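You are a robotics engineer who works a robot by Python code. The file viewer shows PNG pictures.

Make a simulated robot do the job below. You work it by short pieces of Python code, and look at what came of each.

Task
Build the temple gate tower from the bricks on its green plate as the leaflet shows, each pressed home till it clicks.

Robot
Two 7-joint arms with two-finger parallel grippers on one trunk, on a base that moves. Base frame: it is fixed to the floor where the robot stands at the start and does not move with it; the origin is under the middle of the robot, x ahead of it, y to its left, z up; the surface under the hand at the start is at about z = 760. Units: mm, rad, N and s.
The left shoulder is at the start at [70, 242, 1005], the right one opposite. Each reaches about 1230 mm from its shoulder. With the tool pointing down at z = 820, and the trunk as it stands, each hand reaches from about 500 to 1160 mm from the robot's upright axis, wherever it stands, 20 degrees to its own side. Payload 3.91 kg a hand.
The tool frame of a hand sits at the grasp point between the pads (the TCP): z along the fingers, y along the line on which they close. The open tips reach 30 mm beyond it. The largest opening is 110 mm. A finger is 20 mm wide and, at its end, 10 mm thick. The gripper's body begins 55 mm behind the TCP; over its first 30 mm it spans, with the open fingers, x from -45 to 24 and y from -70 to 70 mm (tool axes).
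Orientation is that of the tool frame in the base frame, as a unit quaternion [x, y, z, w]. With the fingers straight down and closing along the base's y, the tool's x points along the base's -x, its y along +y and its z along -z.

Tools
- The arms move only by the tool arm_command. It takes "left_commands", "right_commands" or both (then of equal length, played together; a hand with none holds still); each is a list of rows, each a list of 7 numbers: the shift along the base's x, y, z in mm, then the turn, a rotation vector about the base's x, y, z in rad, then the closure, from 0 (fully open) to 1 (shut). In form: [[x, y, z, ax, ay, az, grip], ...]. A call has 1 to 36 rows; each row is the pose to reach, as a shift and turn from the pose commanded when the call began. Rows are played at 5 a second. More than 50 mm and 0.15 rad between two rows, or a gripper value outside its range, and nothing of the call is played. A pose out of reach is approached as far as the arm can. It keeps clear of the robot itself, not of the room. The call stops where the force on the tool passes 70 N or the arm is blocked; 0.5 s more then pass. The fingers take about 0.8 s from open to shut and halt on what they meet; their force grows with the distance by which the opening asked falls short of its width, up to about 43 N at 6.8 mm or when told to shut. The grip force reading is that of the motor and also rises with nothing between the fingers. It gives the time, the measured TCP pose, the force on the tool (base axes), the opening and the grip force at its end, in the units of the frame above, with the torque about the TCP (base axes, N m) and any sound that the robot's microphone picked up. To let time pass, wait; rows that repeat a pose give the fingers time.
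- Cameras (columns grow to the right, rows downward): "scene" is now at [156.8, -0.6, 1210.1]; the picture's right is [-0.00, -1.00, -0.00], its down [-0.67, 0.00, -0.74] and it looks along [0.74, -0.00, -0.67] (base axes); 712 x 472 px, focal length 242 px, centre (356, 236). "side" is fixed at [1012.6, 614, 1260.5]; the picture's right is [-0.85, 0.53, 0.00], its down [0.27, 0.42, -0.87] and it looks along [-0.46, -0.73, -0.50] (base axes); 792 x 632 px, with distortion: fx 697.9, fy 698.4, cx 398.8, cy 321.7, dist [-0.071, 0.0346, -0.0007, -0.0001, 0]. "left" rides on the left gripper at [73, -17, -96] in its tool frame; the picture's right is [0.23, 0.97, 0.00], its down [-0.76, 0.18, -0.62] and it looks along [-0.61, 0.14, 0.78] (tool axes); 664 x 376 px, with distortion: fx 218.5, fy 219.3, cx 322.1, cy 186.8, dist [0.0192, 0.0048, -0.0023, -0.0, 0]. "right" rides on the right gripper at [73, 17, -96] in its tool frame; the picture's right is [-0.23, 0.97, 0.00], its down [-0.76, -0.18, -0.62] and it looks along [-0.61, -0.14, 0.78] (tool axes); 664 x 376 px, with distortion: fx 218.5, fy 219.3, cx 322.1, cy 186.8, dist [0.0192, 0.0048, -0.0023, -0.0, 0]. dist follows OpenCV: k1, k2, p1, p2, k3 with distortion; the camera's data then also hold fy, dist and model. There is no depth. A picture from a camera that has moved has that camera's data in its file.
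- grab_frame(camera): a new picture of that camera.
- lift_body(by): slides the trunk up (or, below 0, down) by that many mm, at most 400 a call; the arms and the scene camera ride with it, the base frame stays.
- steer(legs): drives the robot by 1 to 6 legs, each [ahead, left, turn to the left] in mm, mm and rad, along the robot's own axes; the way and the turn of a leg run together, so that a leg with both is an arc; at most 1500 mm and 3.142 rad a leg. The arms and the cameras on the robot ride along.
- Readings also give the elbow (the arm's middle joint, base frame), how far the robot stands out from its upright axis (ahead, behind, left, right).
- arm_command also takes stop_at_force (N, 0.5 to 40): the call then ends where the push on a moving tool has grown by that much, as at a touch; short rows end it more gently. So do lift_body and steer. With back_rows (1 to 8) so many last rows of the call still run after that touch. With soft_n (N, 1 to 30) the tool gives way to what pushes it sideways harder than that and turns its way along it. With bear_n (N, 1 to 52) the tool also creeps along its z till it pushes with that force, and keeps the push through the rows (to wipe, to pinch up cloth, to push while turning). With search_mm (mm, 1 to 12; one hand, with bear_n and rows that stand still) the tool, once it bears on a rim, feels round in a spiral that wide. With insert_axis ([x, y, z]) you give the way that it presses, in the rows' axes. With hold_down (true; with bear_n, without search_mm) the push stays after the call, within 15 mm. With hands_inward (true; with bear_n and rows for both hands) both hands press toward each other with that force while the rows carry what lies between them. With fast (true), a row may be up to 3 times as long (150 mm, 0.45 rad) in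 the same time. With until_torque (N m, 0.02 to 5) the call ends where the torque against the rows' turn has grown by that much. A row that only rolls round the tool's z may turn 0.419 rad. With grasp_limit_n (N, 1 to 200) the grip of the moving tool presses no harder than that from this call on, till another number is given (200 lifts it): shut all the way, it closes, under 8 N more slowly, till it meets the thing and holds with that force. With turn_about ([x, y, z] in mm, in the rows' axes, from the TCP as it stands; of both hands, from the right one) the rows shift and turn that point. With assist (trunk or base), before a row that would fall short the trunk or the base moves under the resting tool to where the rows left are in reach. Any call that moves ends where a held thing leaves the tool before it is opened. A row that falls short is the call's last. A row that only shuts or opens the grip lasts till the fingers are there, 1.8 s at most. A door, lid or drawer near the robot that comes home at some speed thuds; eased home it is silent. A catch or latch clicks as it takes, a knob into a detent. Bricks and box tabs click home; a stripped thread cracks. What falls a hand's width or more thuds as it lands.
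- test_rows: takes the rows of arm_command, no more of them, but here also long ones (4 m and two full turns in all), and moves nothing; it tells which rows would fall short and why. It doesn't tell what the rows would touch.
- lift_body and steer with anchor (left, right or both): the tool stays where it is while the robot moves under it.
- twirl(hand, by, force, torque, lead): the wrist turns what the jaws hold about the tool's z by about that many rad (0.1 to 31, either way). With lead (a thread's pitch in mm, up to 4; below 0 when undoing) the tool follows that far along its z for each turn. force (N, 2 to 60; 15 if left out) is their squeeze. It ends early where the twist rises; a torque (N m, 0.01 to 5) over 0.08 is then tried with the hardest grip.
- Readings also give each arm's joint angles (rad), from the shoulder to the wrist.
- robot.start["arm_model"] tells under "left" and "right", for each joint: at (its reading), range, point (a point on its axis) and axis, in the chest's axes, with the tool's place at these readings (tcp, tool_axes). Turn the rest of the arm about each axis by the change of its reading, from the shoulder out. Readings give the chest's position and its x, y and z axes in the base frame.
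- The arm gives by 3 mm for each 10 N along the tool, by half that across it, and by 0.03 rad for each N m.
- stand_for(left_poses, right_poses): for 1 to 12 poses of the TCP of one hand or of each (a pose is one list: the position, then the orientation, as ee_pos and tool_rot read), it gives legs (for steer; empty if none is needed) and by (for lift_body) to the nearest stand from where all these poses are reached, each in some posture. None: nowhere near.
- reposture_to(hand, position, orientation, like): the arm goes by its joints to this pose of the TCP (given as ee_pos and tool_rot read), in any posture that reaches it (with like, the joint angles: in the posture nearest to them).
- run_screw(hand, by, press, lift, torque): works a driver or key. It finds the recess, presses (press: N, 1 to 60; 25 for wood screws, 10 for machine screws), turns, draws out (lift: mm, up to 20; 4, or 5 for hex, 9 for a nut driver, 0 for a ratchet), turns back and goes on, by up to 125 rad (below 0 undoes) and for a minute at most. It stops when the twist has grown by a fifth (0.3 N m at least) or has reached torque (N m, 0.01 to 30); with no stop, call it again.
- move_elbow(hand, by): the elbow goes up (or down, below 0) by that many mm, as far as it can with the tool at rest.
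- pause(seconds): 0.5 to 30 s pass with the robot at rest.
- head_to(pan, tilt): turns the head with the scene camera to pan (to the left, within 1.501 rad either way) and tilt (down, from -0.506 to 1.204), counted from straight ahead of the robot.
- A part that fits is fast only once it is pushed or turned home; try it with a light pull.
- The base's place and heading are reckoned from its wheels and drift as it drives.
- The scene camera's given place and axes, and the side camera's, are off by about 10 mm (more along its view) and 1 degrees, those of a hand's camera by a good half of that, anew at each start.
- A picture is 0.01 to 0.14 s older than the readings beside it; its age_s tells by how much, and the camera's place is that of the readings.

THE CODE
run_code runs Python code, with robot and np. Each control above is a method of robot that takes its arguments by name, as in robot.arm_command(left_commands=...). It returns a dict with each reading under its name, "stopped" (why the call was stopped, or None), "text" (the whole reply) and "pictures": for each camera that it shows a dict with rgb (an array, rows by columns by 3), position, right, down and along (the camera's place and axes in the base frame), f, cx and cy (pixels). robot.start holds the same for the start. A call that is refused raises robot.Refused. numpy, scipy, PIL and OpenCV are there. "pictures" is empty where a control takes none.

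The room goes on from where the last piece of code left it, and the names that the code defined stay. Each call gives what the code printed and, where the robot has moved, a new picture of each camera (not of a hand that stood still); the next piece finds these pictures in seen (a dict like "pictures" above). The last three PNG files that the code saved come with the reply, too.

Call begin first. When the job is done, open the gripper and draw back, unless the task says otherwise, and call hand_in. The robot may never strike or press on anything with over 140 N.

Request:
begin()

```text
The code runs in /workdir/runs/start0.
time: 0.0
left_ee_pos: [743.4, 213.2, 1082.4]
left_tool_rot: [0.0, 1.0, 0.001, 0.0]
left_force: [-0.6, -0.9, -0.6]
left_torque: [0.02, -0.01, 0.0]
left_grip_width: 110.0
left_grip_force: 0.0
left_joint angles: [1.663, 0.754, -1.162, 1.77, -1.407, 2.012, -2.075]
left_elbow: [485.5, 589.6, 1054.8]
right_ee_pos: [696.7, -251.3, 1023.5]
right_tool_rot: [-0.001, 1.0, 0.0, -0.001]
right_force: [-0.5, -0.2, -0.7]
right_torque: [-0.03, 0.0, -0.02]
right_grip_width: 110.3
right_grip_force: 0.1
right_joint angles: [1.517, 0.862, -1.065, 1.936, 1.703, -2.012, 1.093]
right_elbow: [444.0, -633.2, 1004.0]
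trunk travel left (down, up): [-450.0, 490.0]
robot x, y, heading: [0.6, -0.2, 0.002]
stands out: [807.0, 270.0, 683.0, 728.0]
chest position: [9.8, -0.2, 1003.8]
chest axes: [[1.0, 0.0, -0.0098], [0.0, 1.0, 0.0003], [0.0098, -0.0003, 1.0]]
head pan, tilt: [-0.002, 0.731]
at 0 s; pictures: scene, right, left, side
```

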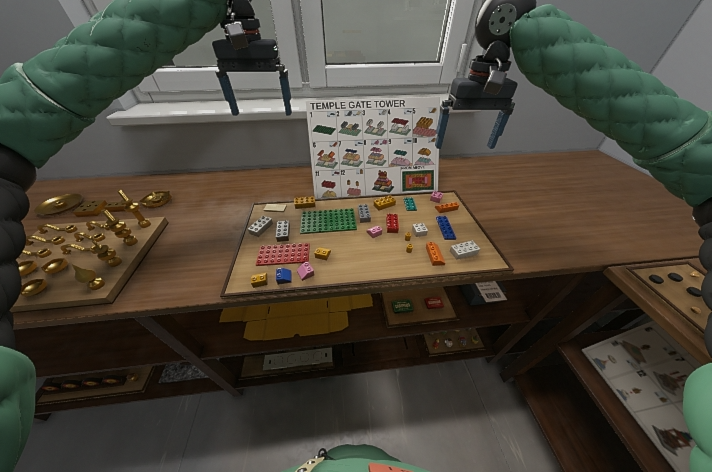

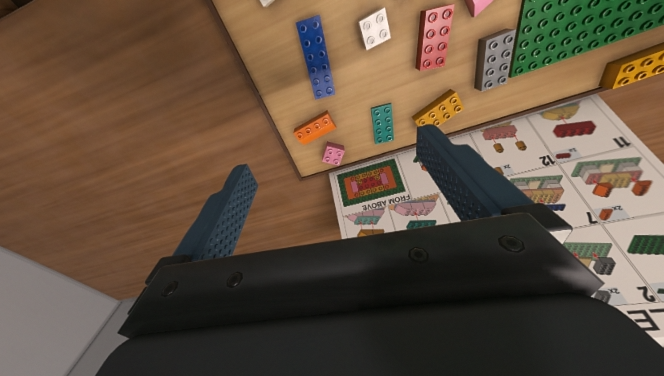

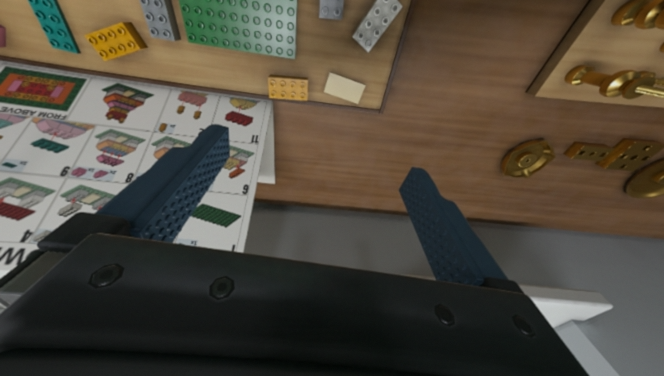

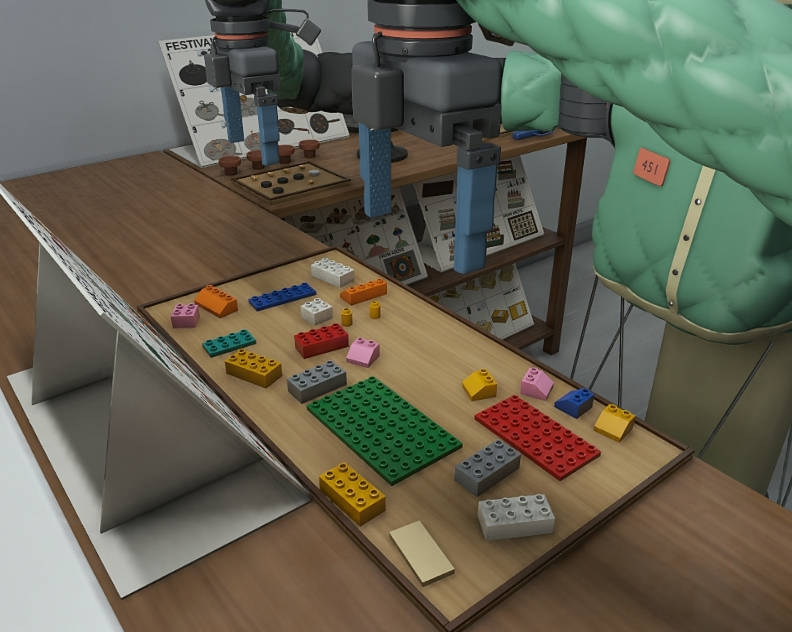

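```python
import cv2, os, json
from PIL import Image
print(robot.start.keys())
for k,v in robot.start['pictures'].items():
    print(k, {a:(b if a!='rgb' else b.shape) for a,b in v.items()})
print(robot.start['arm_model'])
print([m for m in dir(robot) if not m.startswith('_')])
def crop(img,x0,y0,x1,y1,s,name):
    im=Image.fromarray(img[y0:y1,x0:x1]).resize((int((x1-x0)*s),int((y1-y0)*s)),Image.BICUBIC); im.save(name)
P=robot.start['pictures']
crop(P['scene']['rgb'],290,90,460,210,6,'a.png')
crop(P['scene']['rgb'],210,180,520,305,4,'b.png')
print(os.getcwd())
```

```text
dict_keys(['stopped', 'text', 'time', 'left_ee_pos', 'left_tool_rot', 'left_force', 'left_torque', 'left_grip_width', 'left_grip_force', 'left_joint angles', 'left_elbow', 'right_ee_pos', 'right_tool_rot', 'right_force', 'right_torque', 'right_grip_width', 'right_grip_force', 'right_joint angles', 'right_elbow', 'trunk travel left (down, up)', 'robot x, y, heading', 'stands out', 'chest position', 'chest axes', 'head pan, tilt', 'pictures', 'arm_model'])
scene {'position': array([ 1.5680e+02, -6.0000e-01,  1.2101e+03]), 'right': array([-1.8e-03, -1.0e+00, -3.0e-04]), 'down': array([-0.6748,  0.0015, -0.738 ]), 'along': array([ 0.738 , -0.0011, -0.6748]), 'f': 241.8, 'cx': 356.0, 'cy': 236.0, 'age_s': 0.032, 'rgb': (472, 712, 3)}
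right {'position': array([ 625.2, -232.9, 1120.3]), 'right': array([2.271e-01, 9.738e-01, 6.000e-04]), 'down': array([ 0.763 , -0.1782,  0.6214]), 'along': array([ 0.6053, -0.1407, -0.7835]), 'f': 218.5, 'cx': 322.1, 'cy': 186.8, 'fy': 219.3, 'dist': array([ 0.0192,  0.0048, -0.0023, -0.    ,  0.    ]), 'model': 'radial', 'age_s': 0.02, 'rgb': (376, 664, 3)}
left {'position': array([ 670.4,  195.6, 1177.5]), 'right': array([-2.272e-01,  9.738e-01,  7.000e-04]), 'down': array([0.7619, 0.1773, 0.623 ]), 'along': array([ 0.6065,  0.1421, -0.7823]), 'f': 218.5, 'cx': 322.1, 'cy': 186.8, 'fy': 219.3, 'dist': array([ 0.0192,  0.0048, -0.0023, -0.    ,  0.    ]), 'model': 'radial', 'age_s': 0.021, 'rgb': (376, 664, 3)}
side {'position': array([1012.6,  614. , 1260.5]), 'right': array([-0.8458,  0.5334,  0.    ]), 'down': array([ 0.2672,  0.4238, -0.8655]), 'along': array([-0.4617, -0.732 , -0.501 ]), 'f': 697.9, 'cx': 398.8, 'cy': 321.7, 'fy': 698.4, 'dist': array([-0.071 ,  0.0346, -0.0007, -0.0001,  0.    ]), 'model': 'radial', 'age_s': 0.035, 'rgb': (632, 792, 3)}
{'left': {'at': [1.6633, 0.75398, -1.16204, 1.77029, -1.40586, 2.01289, -2.07555], 'range': [[-1.15192, 2.96706], [-0.40143, 2.56563], [-2.56563, 2.56563], [0.03491, 2.51327], [-2.86234, 2.86234], [-2.00713, 2.00713], [-3.00197, 3.00197]], 'point': [[60.1, 156.2, 1.3], [60.1, 242.8, 1.3], [177.7, 353.9, 13.3], [473.9, 588.3, 58.5], [573.1, 481.9, 134.2], [718.8, 213.3, 282.2], [719.8, 213.3, 227.2]], 'axis': [[0.0, -1.0, 0.0003], [-0.1022, 0.0003, 0.9948], [-0.7251, -0.6846, -0.0743], [0.3645, -0.29, -0.8849], [-0.429, 0.7912, -0.4359], [0.8751, 0.4836, 0.0165], [-0.0188, 0.0, 0.9998]], 'slides': [False, False, False, False, False, False, False], 'tcp': [722.3, 213.3, 92.2], 'tool_axes': [[-0.9998, -0.0001, -0.0188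], [-0.0001, 1.0, 0.0], [0.0188, 0.0, -0.9998]]}, 'right': {'at': [1.51669, 0.86237, -1.06517, 1.93609, 1.70309, -2.01236, 1.09293], 'range': [[-1.15192, 2.96706], [-0.40143, 2.56563], [-2.56563, 2.56563], [0.03491, 2.51327], [-2.86234, 2.86234], [-2.00713, 2.00713], [-3.00197, 3.00197]], 'point': [[60.1, -155.5, 1.4], [60.1, -242.2, 1.4], [165.6, -365.3, -3.2], [437.1, -631.7, 2.9], [533.8, -522.2, 77.3], [672.2, -249.5, 224.8], [673.3, -249.6, 169.8]], 'axis': [[0.0, -1.0, 0.0003], [-0.0442, -0.0003, -0.999], [0.65, -0.7594, -0.0285], [-0.3287, -0.3148, 0.8904], [0.4078, 0.8031, 0.4344], [0.8878, -0.46, 0.017], [0.0187, -0.0008, -0.9998]], 'slides': [False, False, False, False, False, False, False], 'tcp': [675.8, -249.7, 34.8], 'tool_axes': [[-0.9998, 0.0, -0.0187], [0.0, 1.0, -0.0008], [0.0187, -0.0008, -0.9998]]}}
['Refused', 'start']
/workdir/runs/start0
at 0 s; pictures: a.png, b.png
```

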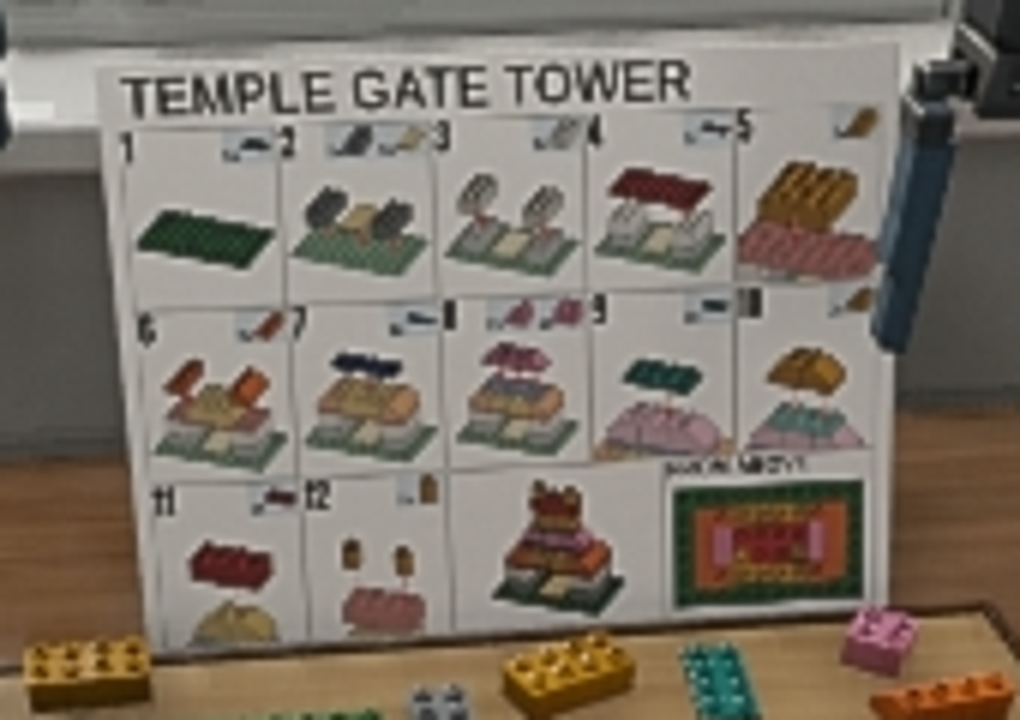

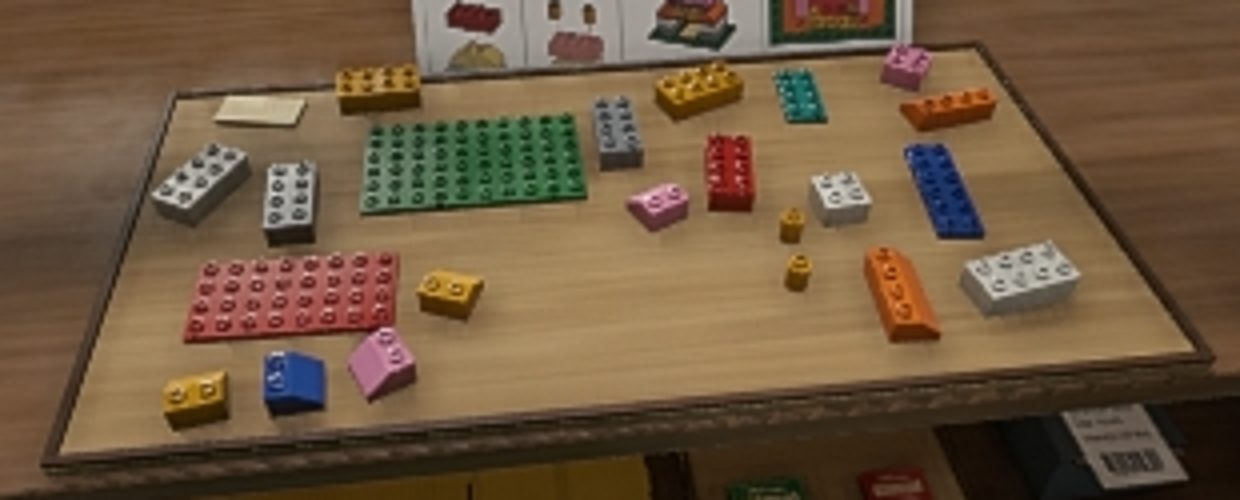

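```python
from scipy.spatial.transform import Rotation as Rot
np.set_printoptions(precision=2,suppress=True,linewidth=160)
def camK(c):
    return np.array([[c['f'],0,c['cx']],[0,c.get('fy',c['f']),c['cy']],[0,0,1.]]), np.array(c.get('dist',np.zeros(5)),float)
def camR(c):
    R=np.array([c['right'],c['down'],c['along']],float).T
    u,s,vt=np.linalg.svd(R); return u@vt
def ray(c,uv):
    K,D=camK(c)
    p=cv2.undistortPoints(np.array(uv,float).reshape(-1,1,2),K,D).reshape(-1,2)
    d=np.c_[p,np.ones(len(p))]@camR(c).T
    return d/np.linalg.norm(d,axis=1,keepdims=True)
def onz(c,uv,z):
    d=ray(c,uv); o=np.array(c['position'],float)
    r=o+d*((z-o[2])/d[:,2])[:,None]
    return r[0] if np.ndim(uv)==1 else r
def proj(c,X):
    K,D=camK(c); X=np.array(X,float)
    Y=(X.reshape(-1,3)-c['position'])@camR(c)
    p=cv2.projectPoints(Y.reshape(-1,1,3),np.zeros(3),np.zeros(3),K,D)[0].reshape(-1,2)
    return p[0] if X.ndim==1 else p
def tri(lst):
    A=np.zeros((3,3));b=np.zeros(3)
    for c,uv in lst:
        d=ray(c,uv)[0];M=np.eye(3)-np.outer(d,d);A+=M;b+=M@c['position']
    X=np.linalg.solve(A,b)
    return X,[np.round(proj(c,X)-uv,1) for c,uv in lst]
S=P['scene'];D_=P['side'];L=P['left'];R_=P['right']
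print('green near-left',tri([(S,(300.3,233)),(D_,(462,445))]))
print('green near-right',tri([(S,(357,229.5)),(D_,(373,378))]))
print('green far-left',tri([(S,(302,211)),(D_,(394,481)),(L,(297,58))]))
print('tray near-left',tri([(S,(221,296)),(D_,(692,452))]))
print('tray far-right',tri([(S,(455,190.5)),(D_,(138,306)),(R_,(302,178))]))
print('tray far-left',tri([(S,(253,203)),(D_,(448,628)),(L,(383,110))]))
print('leaf bottom-left',tri([(S,(315,199)),(D_,(310,502)),(L,(273,100))]))
print('leaf top-left',tri([(S,(306,101)),(D_,(125,326))]))
print('leaf top-right',tri([(S,(440,97.5)),(D_,(0,184))]))
print('leaf bot-right',onz(S,(438,192),760),onz(R_,(330,172),760))
```

```text
green near-left (array([646.05, 153.66, 770.6 ]), [array([-1.3,  1. ]), array([-3.5, -2. ])])
green near-right (array([662.15,  -3.18, 771.06]), [array([-0.3,  0.4]), array([-0.9, -0.7])])
green far-left (array([739.06, 166.52, 774.68]), [array([-2.2,  1.2]), array([-2.5, -1.9]), array([-2.6,  0.6])])
tray near-left (array([447.39, 293.96, 768.24]), [array([-4.2,  1.6]), array([-8., -1.])])
tray far-right (array([ 861.78, -332.16,  775.01]), [array([-0.9, -0.6]), array([1.4, 1.1]), array([-1.9,  0.4])])
tray far-left (array([788.45, 332.08, 770.46]), [array([-2.8,  0.9]), array([-0.6, -2.7]), array([-4.1,  1.6])])
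leaf bottom-left (array([817.64, 135.96, 763.3 ]), [array([-1.2,  1.5]), array([-1.9, -3.4]), array([-0.8,  1.5])])
leaf top-left (array([ 953.12,  149.02, 1016.94]), [array([-0.9,  2.1]), array([-4.9, -7.4])])
leaf top-right (array([ 996.92, -260.07, 1014.69]), [array([-1.1,  2.5]), array([-2.7, -6. ])])
leaf bot-right [ 872.95 -284.09  760.  ] [ 870.53 -273.7   760.  ]
at 0 s; pictures: none, as the robot has not moved
```

```python
st=dict(robot.start)
GR={'left':0.0,'right':0.0}
LOG=[]
def upd(r):
    global st
    for k,v in r.items():
        if k not in('pictures',): st[k]=v
    return r
def pos(h): return np.array(st[h+'_ee_pos'],float)
def rot(h): return Rot.from_quat(st[h+'_tool_rot'])
R0=Rot.from_quat([0,1,0,0])
def Rd(yaw=0,tilt=0,roll=0):
    # yaw about base z (deg); tilt: fingers point forward (away from the camera side)
    return Rot.from_euler('z',yaw,degrees=True)*Rot.from_euler('y',-tilt,degrees=True)*Rot.from_euler('x',roll,degrees=True)*R0
def mkrows(h,p,R=None,g=None,step=40,astep=0.13,nmin=1,hold=0):
    p0=pos(h);Rr=rot(h)
    dp=np.array(p,float)-p0
    rv=np.zeros(3) if R is None else (R*Rr.inv()).as_rotvec()
    n=max(nmin,int(np.ceil(np.linalg.norm(dp)/step)),int(np.ceil(np.linalg.norm(rv)/astep)))
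    g=GR[h] if g is None else g
    return [list(map(float,np.r_[dp*i/n,rv*i/n,g])) for i in list(range(1,n+1))+[n]*hold]
def brief(r,h):
    print(h,'t',r.get('time'),'pos',r[h+'_ee_pos'],'F',r[h+'_force'],'T',r[h+'_torque'],'w',r[h+'_grip_width'],'gf',r[h+'_grip_force'],'stop',r['stopped'], ('SOUND '+str([v for k,v in r.items() if 'sound' in k.lower() or 'heard' in k.lower()])) if any('sound' in k.lower() or 'heard' in k.lower() for k in r) else '')
def cmd(h,rows,quiet=False,**kw):
    r=robot.arm_command(**{h+'_commands':rows},**kw); upd(r); GR[h]=rows[-1][6]
    if not quiet or r['stopped']: brief(r,h)
    return r
def move(h,p,R=None,g=None,step=40,astep=0.13,nmin=1,hold=0,quiet=False,**kw):
    rows=mkrows(h,p,R,g,step,astep,nmin,hold)
    assert len(rows)<=36,len(rows)
    return cmd(h,rows,quiet,**kw)
def test(h,p,R=None):
    r=robot.test_rows(**{h+'_commands':mkrows(h,p,R)}); print(r['text']); return r
def grab(c):
    r=robot.grab_frame(camera=c); return r['pictures'][c]
CAMOFF={'left':np.array([73,-17,-96.]),'right':np.array([73,17,-96.])}
# leaflet frame
LB=np.array([820,136,763.]);LU=np.array([48,-408,0.]);LV=np.array([131,12,253.])
Ln=np.cross(LU,LV);Ln/=np.linalg.norm(Ln)
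print(Ln)
def leafpose(h,u,v,d,tilt=45,yaw=6):
    R=Rd(yaw,tilt)
    c=LB+u*LU+v*LV+Ln*d
    p=c-R.apply(CAMOFF[h])
    pts=R.apply([[0,65,30],[0,-65,30],[10,65,30],[-10,-65,30],[-45,70,-55],[-45,-70,-55]])+p
    print('tcp',p,'clear',((pts-LB)@Ln).min(),'minz',pts[:,2].min())
    return p,R
p,R=leafpose('right',0.55,0.62,230)
test('right',p,R)
```

```text
[-0.88 -0.1   0.46]
tcp [ 845.56 -109.22 1009.67] clear 85.7590502326106 minz 981.3883670718799
every row is in reach
at 0 s; pictures: scene, side
```

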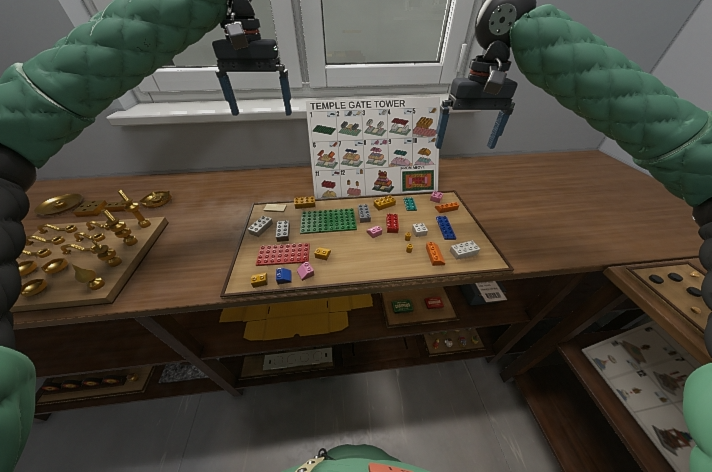

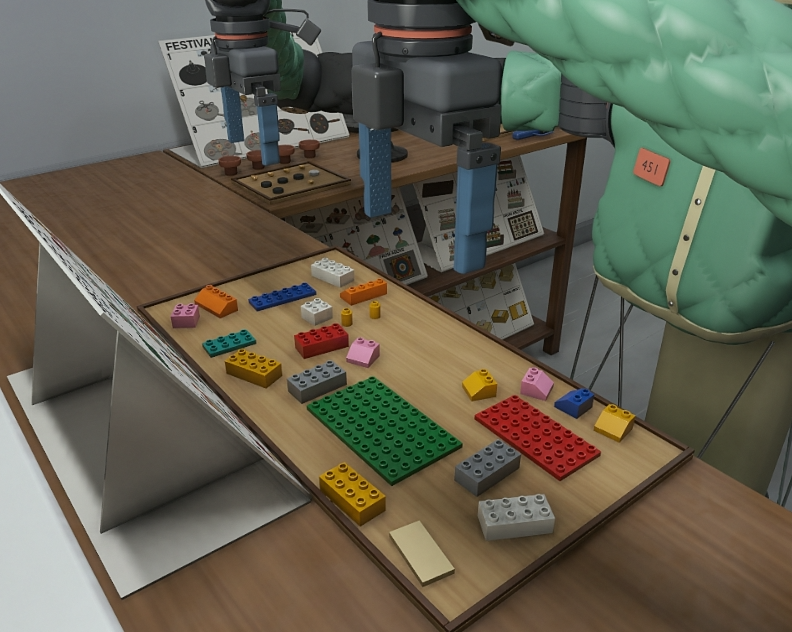

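```python
move('left',[680,380,1030])
r=move('right',p,R)
print(r['text'])
def rect_leaf(c,name,u0=0,u1=1,v0=0,v1=1,s=3):
    W=int((u1-u0)*411*s);H=int((v1-v0)*285*s)
    uu,vv=np.meshgrid(np.linspace(u0,u1,W),np.linspace(v1,v0,H))
    X=LB+uu[...,None]*LU+vv[...,None]*LV
    m=proj(c,X.reshape(-1,3)).reshape(H,W,2).astype(np.float32)
    im=cv2.remap(c['rgb'],m[...,0],m[...,1],cv2.INTER_CUBIC)
    if name: Image.fromarray(im).save(name)
    return im
c=grab('right')
_=rect_leaf(c,'a.png',-0.05,1.05,-0.05,1.05,2.5)
```

```text
left t 2.1 pos [677.8, 380.7, 1031.2] F [-0.7, -0.2, -0.4] T [0.02, -0.01, -0.02] w 110.0 gf 0.1 stop None 
right t 4.7 pos [843.1, -111.4, 1010.4] F [-1.4, 1.1, -0.1] T [0.01, 0.02, 0.02] w 110.3 gf 0.1 stop None 
time: 4.7
left_ee_pos: [677.9, 380.7, 1031.1]
left_tool_rot: [0.0, 1.0, 0.001, -0.001]
left_force: [0.1, -0.6, -0.9]
left_torque: [0.01, -0.01, -0.01]
left_grip_width: 110.0
left_grip_force: 0.0
left_joint angles: [1.817, 1.126, -1.442, 1.939, -1.346, 1.852, -2.29]
left_elbow: [328.1, 713.1, 1080.5]
right_ee_pos: [843.1, -111.4, 1010.4]
right_tool_rot: [-0.048, 0.923, 0.02, 0.381]
right_force: [-1.4, 1.1, -0.1]
right_torque: [0.01, 0.02, 0.02]
right_grip_width: 110.3
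right_grip_force: 0.1
right_joint angles: [1.58, 0.712, -1.306, 1.925, 0.972, -1.447, 1.077]
right_elbow: [501.3, -570.0, 1021.1]
right joints allow a turn about the tool's z of: [3.142, -4.363]
trunk travel left (down, up): [-450.0, 490.0]
robot x, y, heading: [0.6, -0.2, 0.002]
stands out: [878.0, 270.0, 803.0, 654.0]
chest position: [9.4, 1.4, 1009.9]
chest axes: [[1.0, 0.0001, -0.0092], [-0.0001, 1.0, -0.0015], [0.0092, 0.0015, 1.0]]
head pan, tilt: [-0.002, 0.731]
at 5 s; pictures: scene, right, left, side, a.png
```

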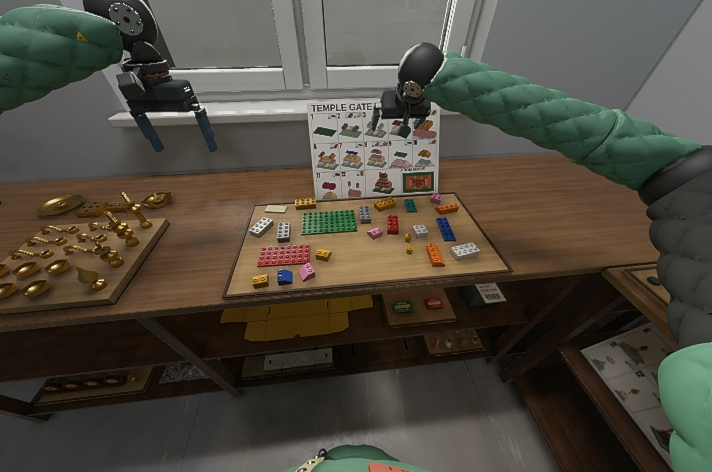

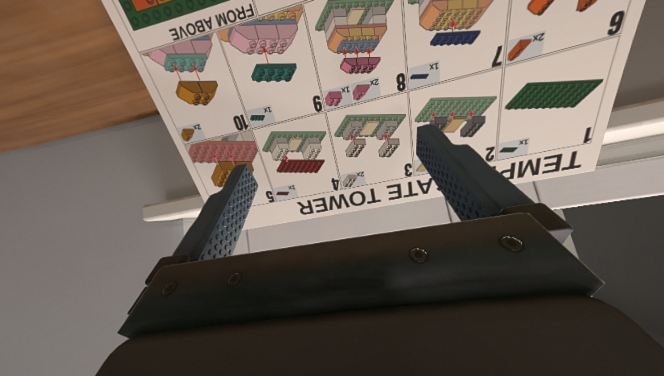

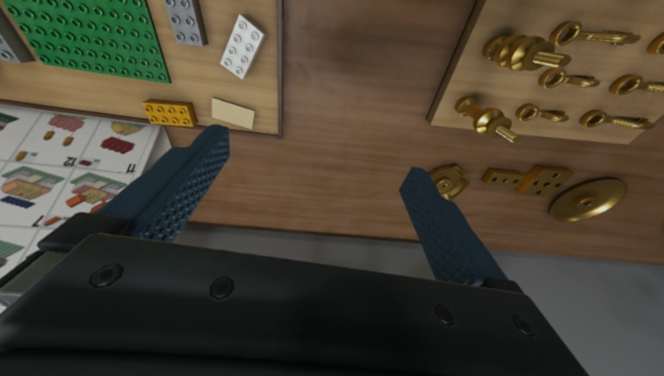

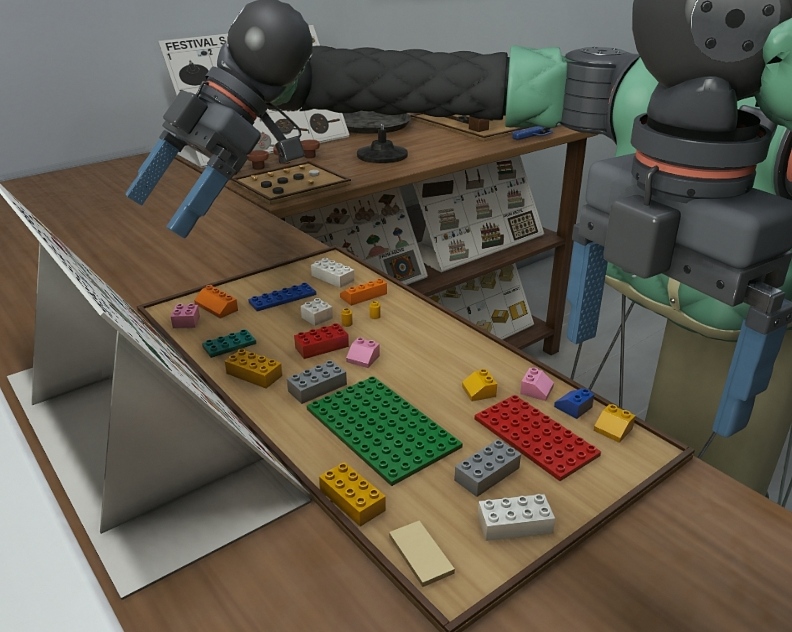

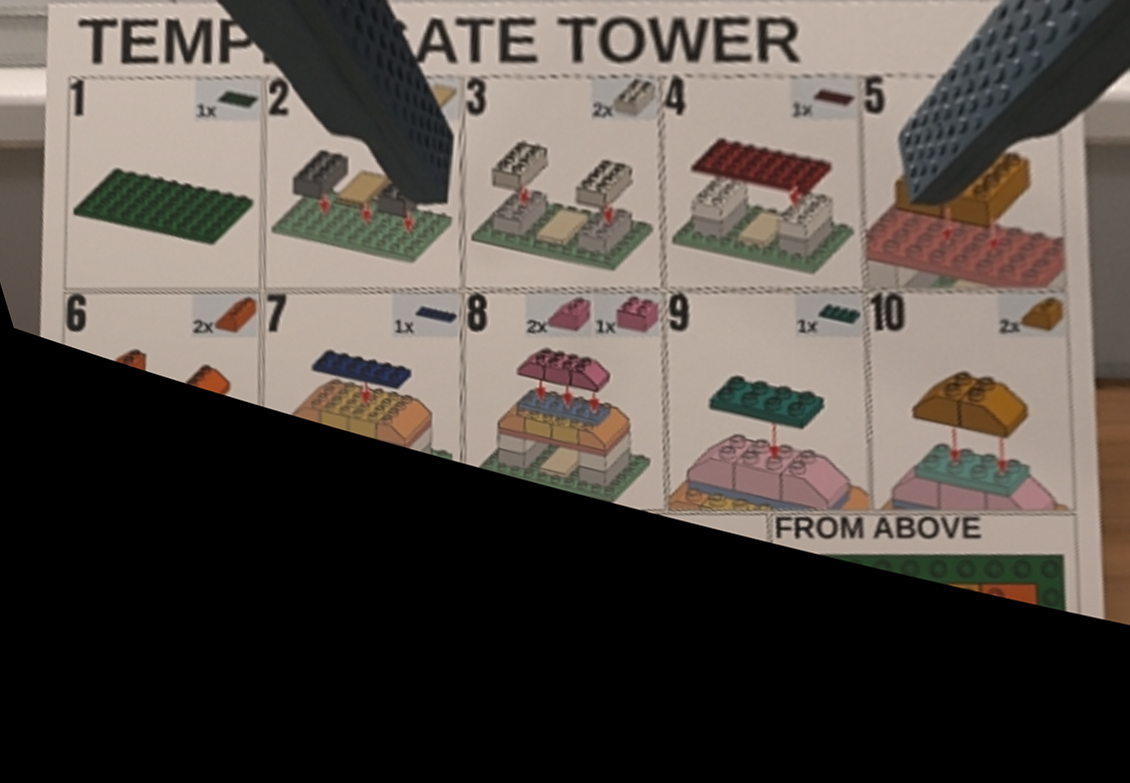

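```python
views={}
for nm,(u,v) in {'tl':(0.33,0.80),'tr':(0.72,0.80)}.items():
    p,R=leafpose('right',u,v,178)
    move('right',p,R)
    views[nm]=grab('right')
_=rect_leaf(views['tl'],'a.png',0.0,0.62,0.58,0.93,5.5)
_=rect_leaf(views['tr'],'b.png',0.4,1.02,0.58,0.93,5.5)
```

```text
tcp [ 904.41  -11.91 1031.23] clear 33.75905023261048 minz 1002.9459457549021
right t 5.8 pos [904.3, -11.4, 1031.7] F [-0.5, -0.5, 0.0] T [-0.03, 0.01, 0.0] w 110.3 gf 0.0 stop None 
tcp [ 923.13 -171.03 1031.23] clear 33.75905023261065 minz 1002.9459457549021
right t 7.3 pos [923.9, -169.4, 1031.9] F [0.4, 0.5, 0.6] T [-0.01, 0.02, -0.01] w 110.3 gf 0.0 stop None
at 7 s; pictures: scene, right, side, a.png, b.png
```

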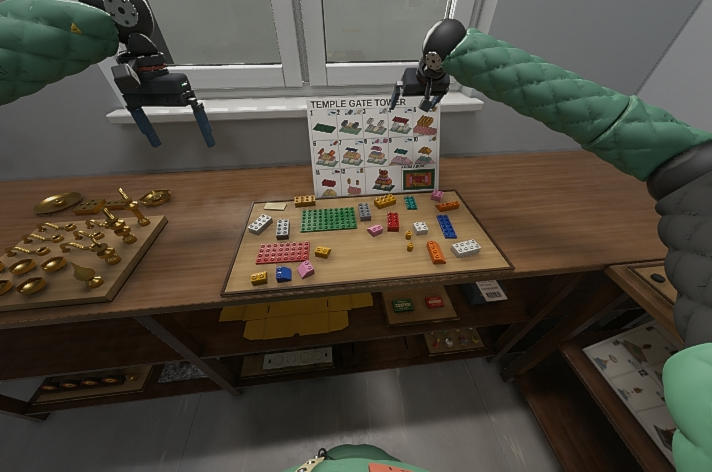

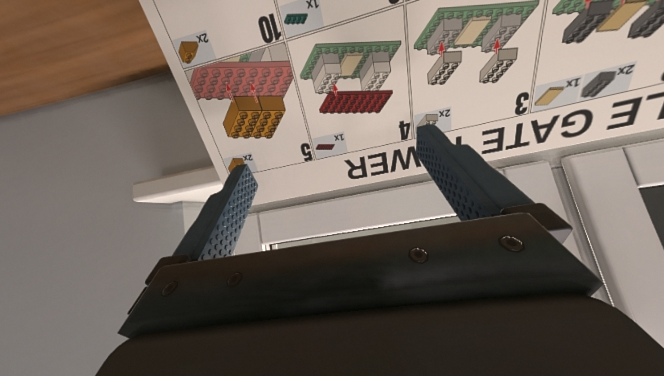

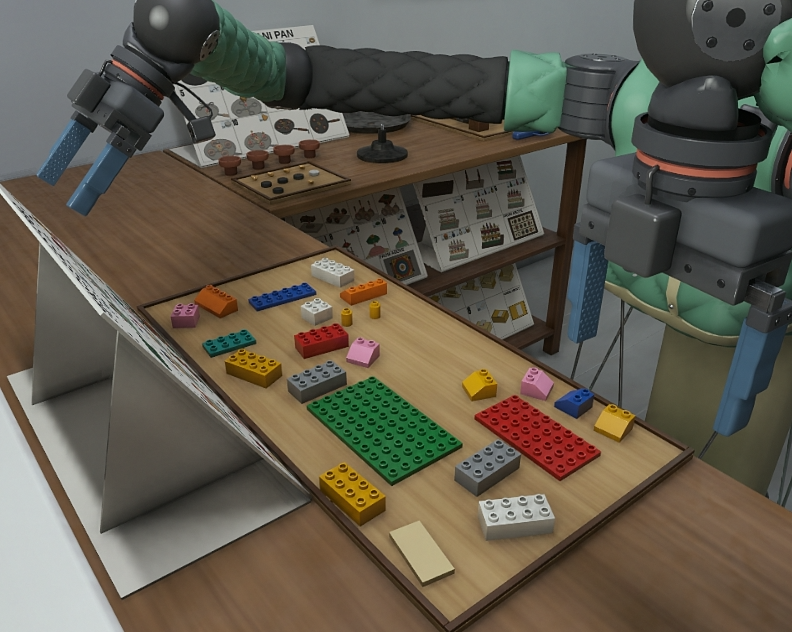

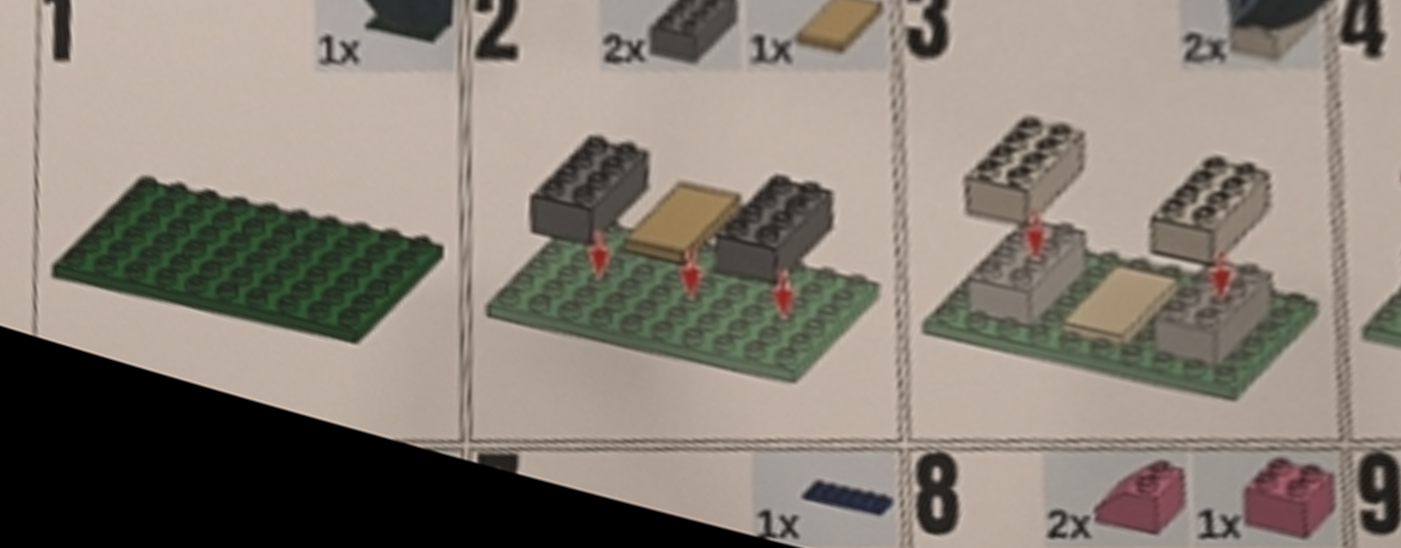

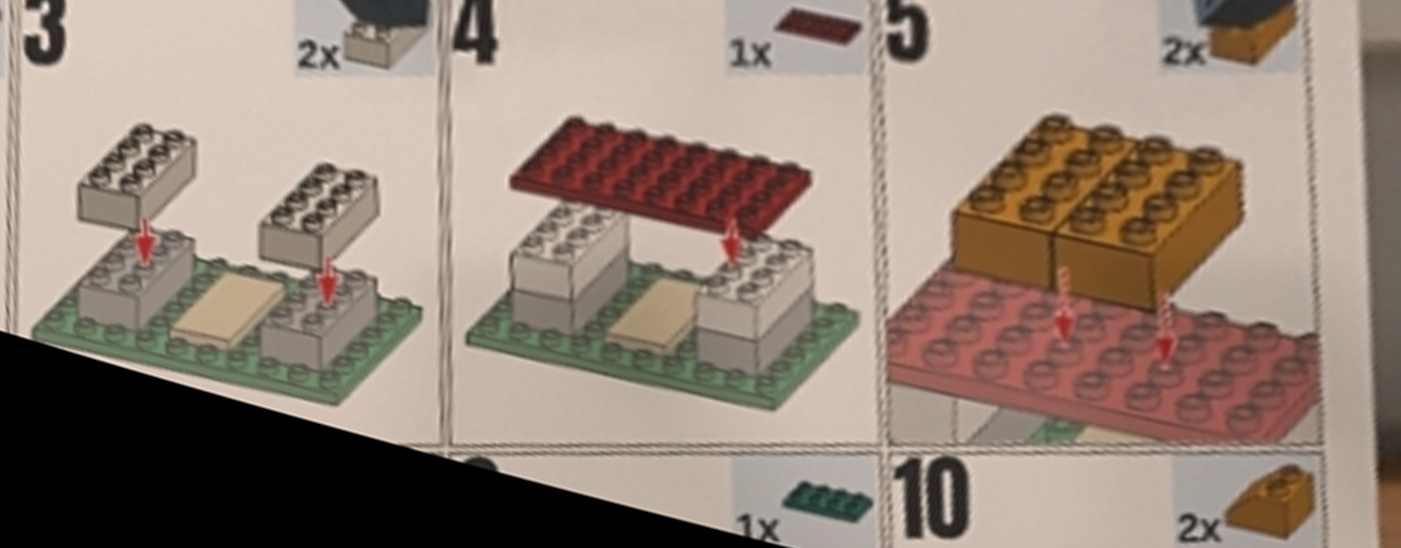

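```python
for nm,(u,v) in {'mr':(0.72,0.50),'ml':(0.30,0.50)}.items():
    p,R=leafpose('right',u,v,178)
    move('right',p,R)
    views[nm]=grab('right')
_=rect_leaf(views['ml'],'a.png',0.0,0.62,0.30,0.65,5.5)
_=rect_leaf(views['mr'],'b.png',0.4,1.02,0.30,0.65,5.5)
```

```text
tcp [ 883.83 -174.63  955.33] clear 33.759050232610626 minz 927.0459457549022
right t 8.4 pos [883.9, -176.0, 954.8] F [-0.1, 0.6, -0.3] T [0.0, -0.03, 0.02] w 110.3 gf 0.1 stop None 
tcp [863.67  -3.27 955.33] clear 33.759050232610605 minz 927.0459457549022
right t 9.8 pos [862.7, -2.7, 953.8] F [-0.2, 0.3, 0.9] T [0.0, 0.02, 0.03] w 110.3 gf 0.0 stop None
at 10 s; pictures: scene, right, side, a.png, b.png
```

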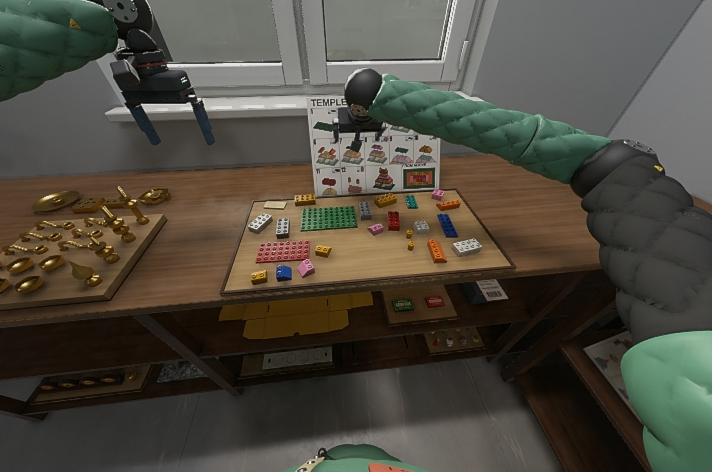

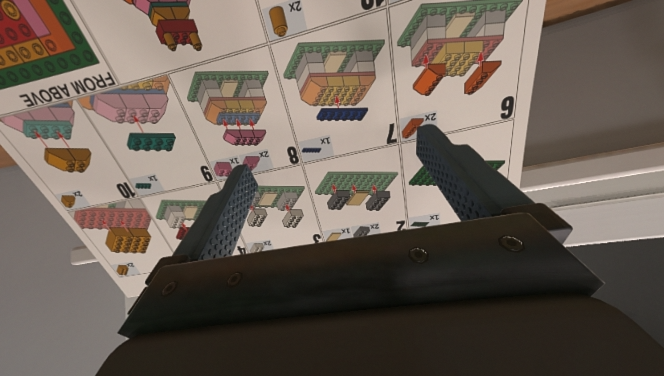

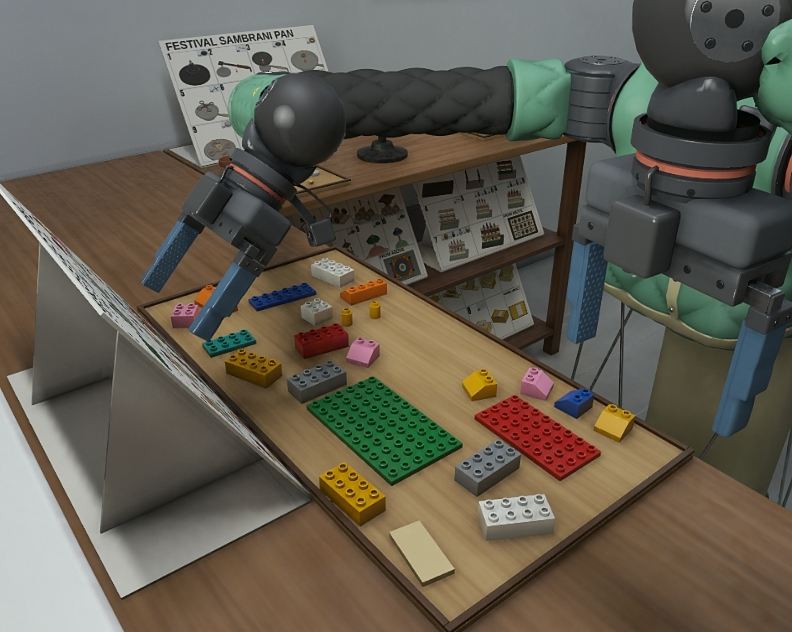

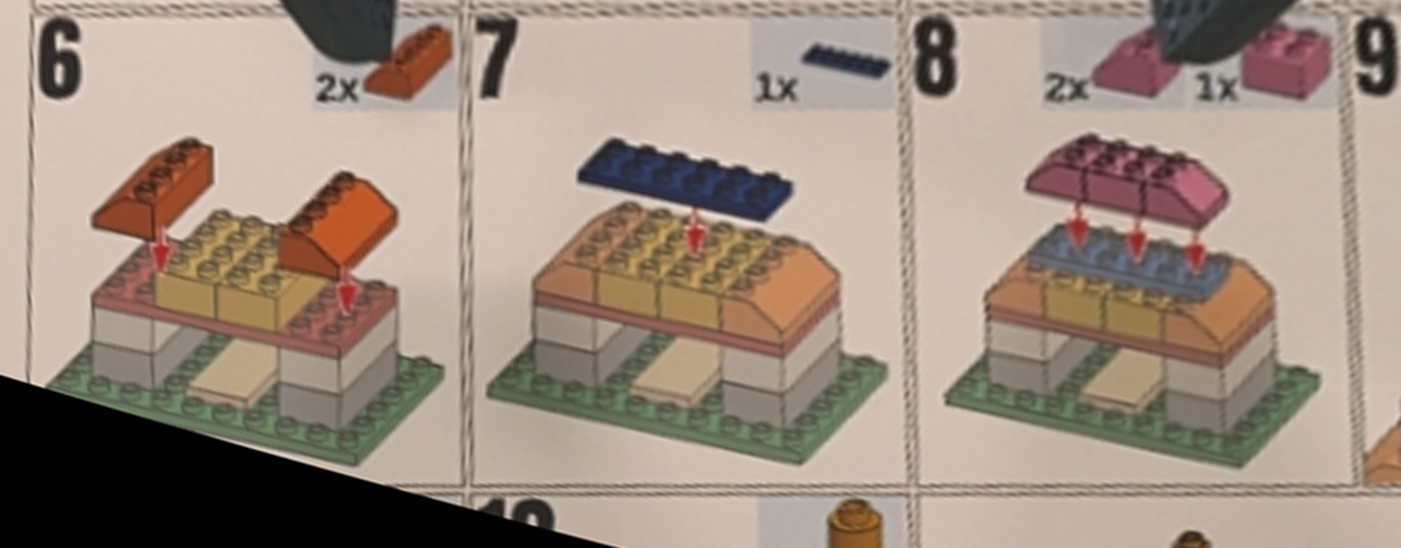

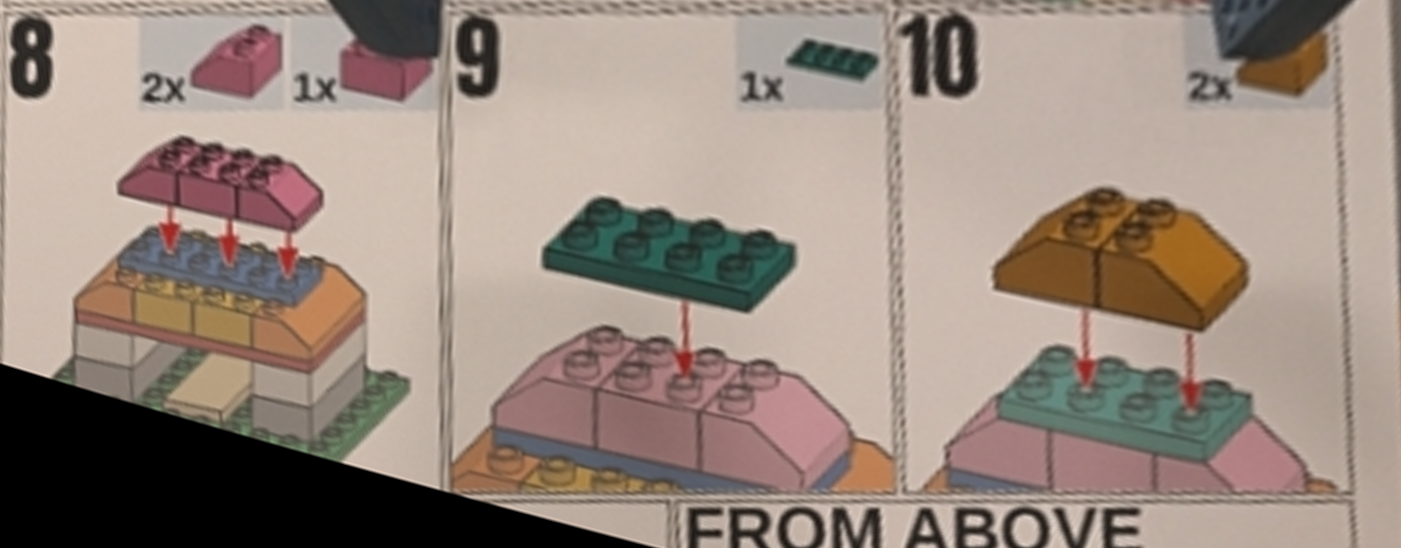

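```python
for nm,(u,v) in {'bl':(0.30,0.22),'br':(0.72,0.22)}.items():
    p,R=leafpose('right',u,v,180,tilt=38)
    if nm=='bl': test('right',p,R)
    print('cam',p+R.apply(CAMOFF['right']))
    move('right',p,R)
    views[nm]=grab('right')
_=rect_leaf(views['bl'],'a.png',0.0,0.62,0.0,0.37,5.5)
_=rect_leaf(views['br'],'b.png',0.4,1.02,0.0,0.37,5.5)
```

```text
tcp [822.37  -7.14 870.97] clear 31.822100748807685 minz 841.173391780608
every row is in reach
cam [704.6   -2.42 901.68]
right t 11.2 pos [823.1, -4.9, 873.0] F [-0.8, -0.2, 0.0] T [0.0, -0.01, -0.01] w 110.3 gf 0.0 stop None 
tcp [ 842.53 -178.5   870.97] clear 31.822100748807614 minz 841.173391780608
cam [ 724.76 -173.78  901.68]
right t 12.7 pos [841.8, -180.0, 870.7] F [-0.2, 0.4, -0.6] T [0.0, -0.04, 0.02] w 110.3 gf 0.0 stop None
at 13 s; pictures: scene, right, side, a.png, b.png
```

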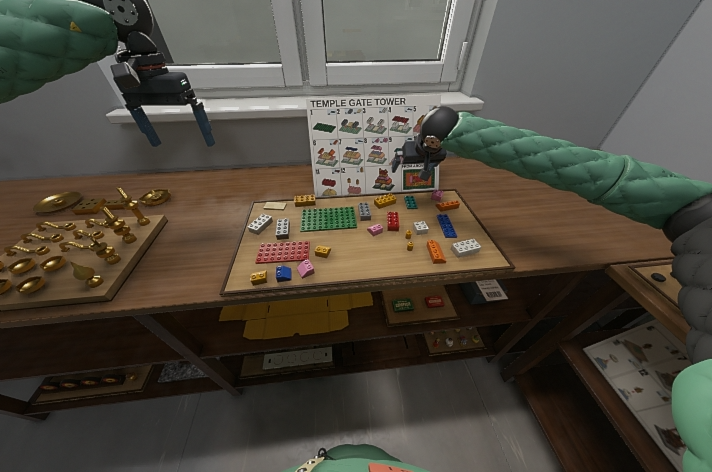

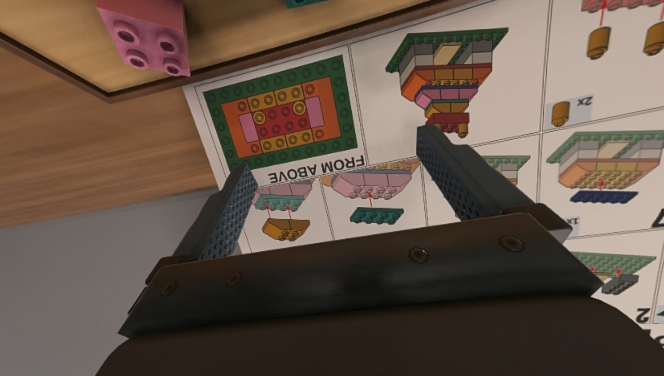

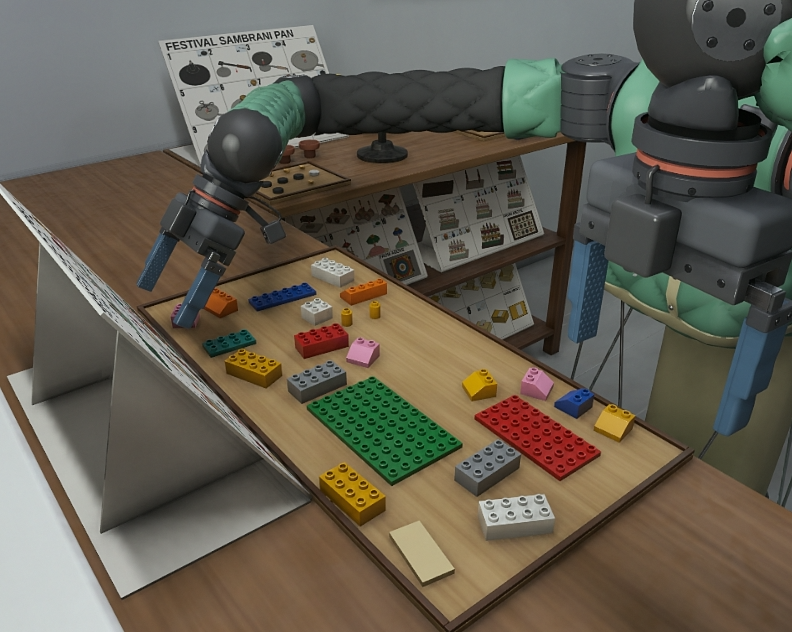

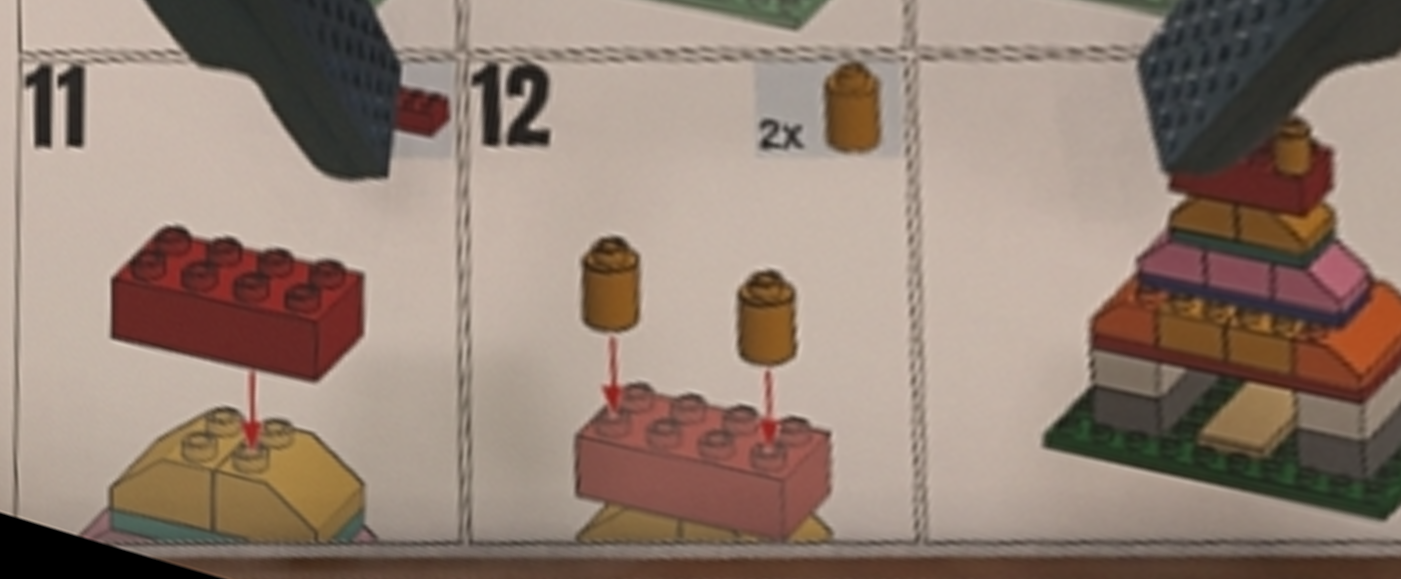

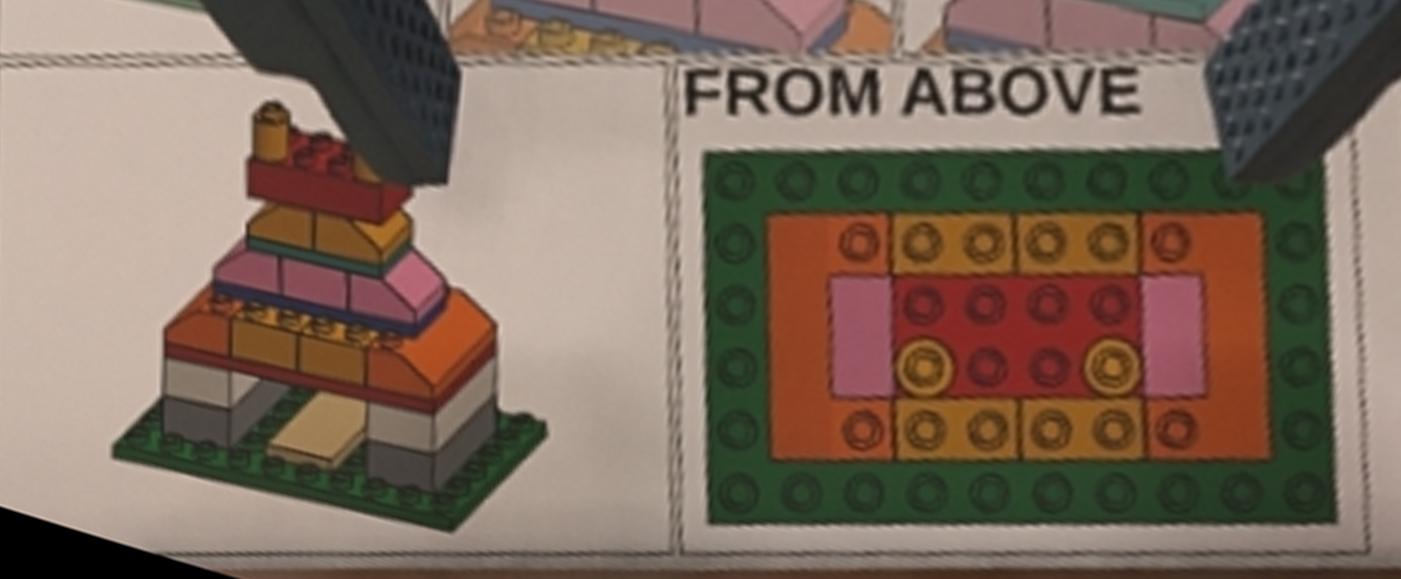

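```python
def snap(h='right'):
    r=robot.grab_frame(camera=h); upd(r); c=dict(r['pictures'][h])
    c['tp']=pos(h); c['tR']=rot(h).as_matrix(); c['q']=st.get(h+'_joint angles'); c['hand']=h; c['w']=st[h+'_grip_width']
    return c
move('right',[770,-150,920],Rd(6,20))
move('right',[720,80,860],Rd(6,0))
r=robot.grab_frame(camera='right'); print(r.keys()); print(r['text'])
c=snap()
print(c['position'],c['tp']+c['tR']@CAMOFF['right'])
print(c['tR'].T@camR(c))
def up(c,s=2,name='a.png',box=None):
    im=c['rgb'] if isinstance(c,dict) else c
    if box: im=im[box[1]:box[3],box[0]:box[2]]
    im=cv2.resize(im,None,fx=s,fy=s,interpolation=cv2.INTER_CUBIC)
    if name: Image.fromarray(im).save(name)
    return im
_=up(c,3,box=(120,0,560,250))
```

```text
right t 14.5 pos [770.7, -150.7, 918.3] F [0.1, 0.6, -0.4] T [0.02, -0.01, -0.01] w 110.3 gf 0.0 stop None 
right t 16.6 pos [719.4, 82.3, 860.9] F [-0.5, -0.1, 0.9] T [-0.07, 0.0, 0.02] w 110.3 gf 0.2 stop None 
dict_keys(['stopped', 'text', 'taken', 'pictures'])
taken
[645.8  89.4 957. ] [644.48  91.56 956.48]
[[-0.23 -0.76 -0.6 ]
 [ 0.97 -0.18 -0.14]
 [-0.   -0.62  0.78]]
at 17 s; pictures: scene, right, side, a.png
```

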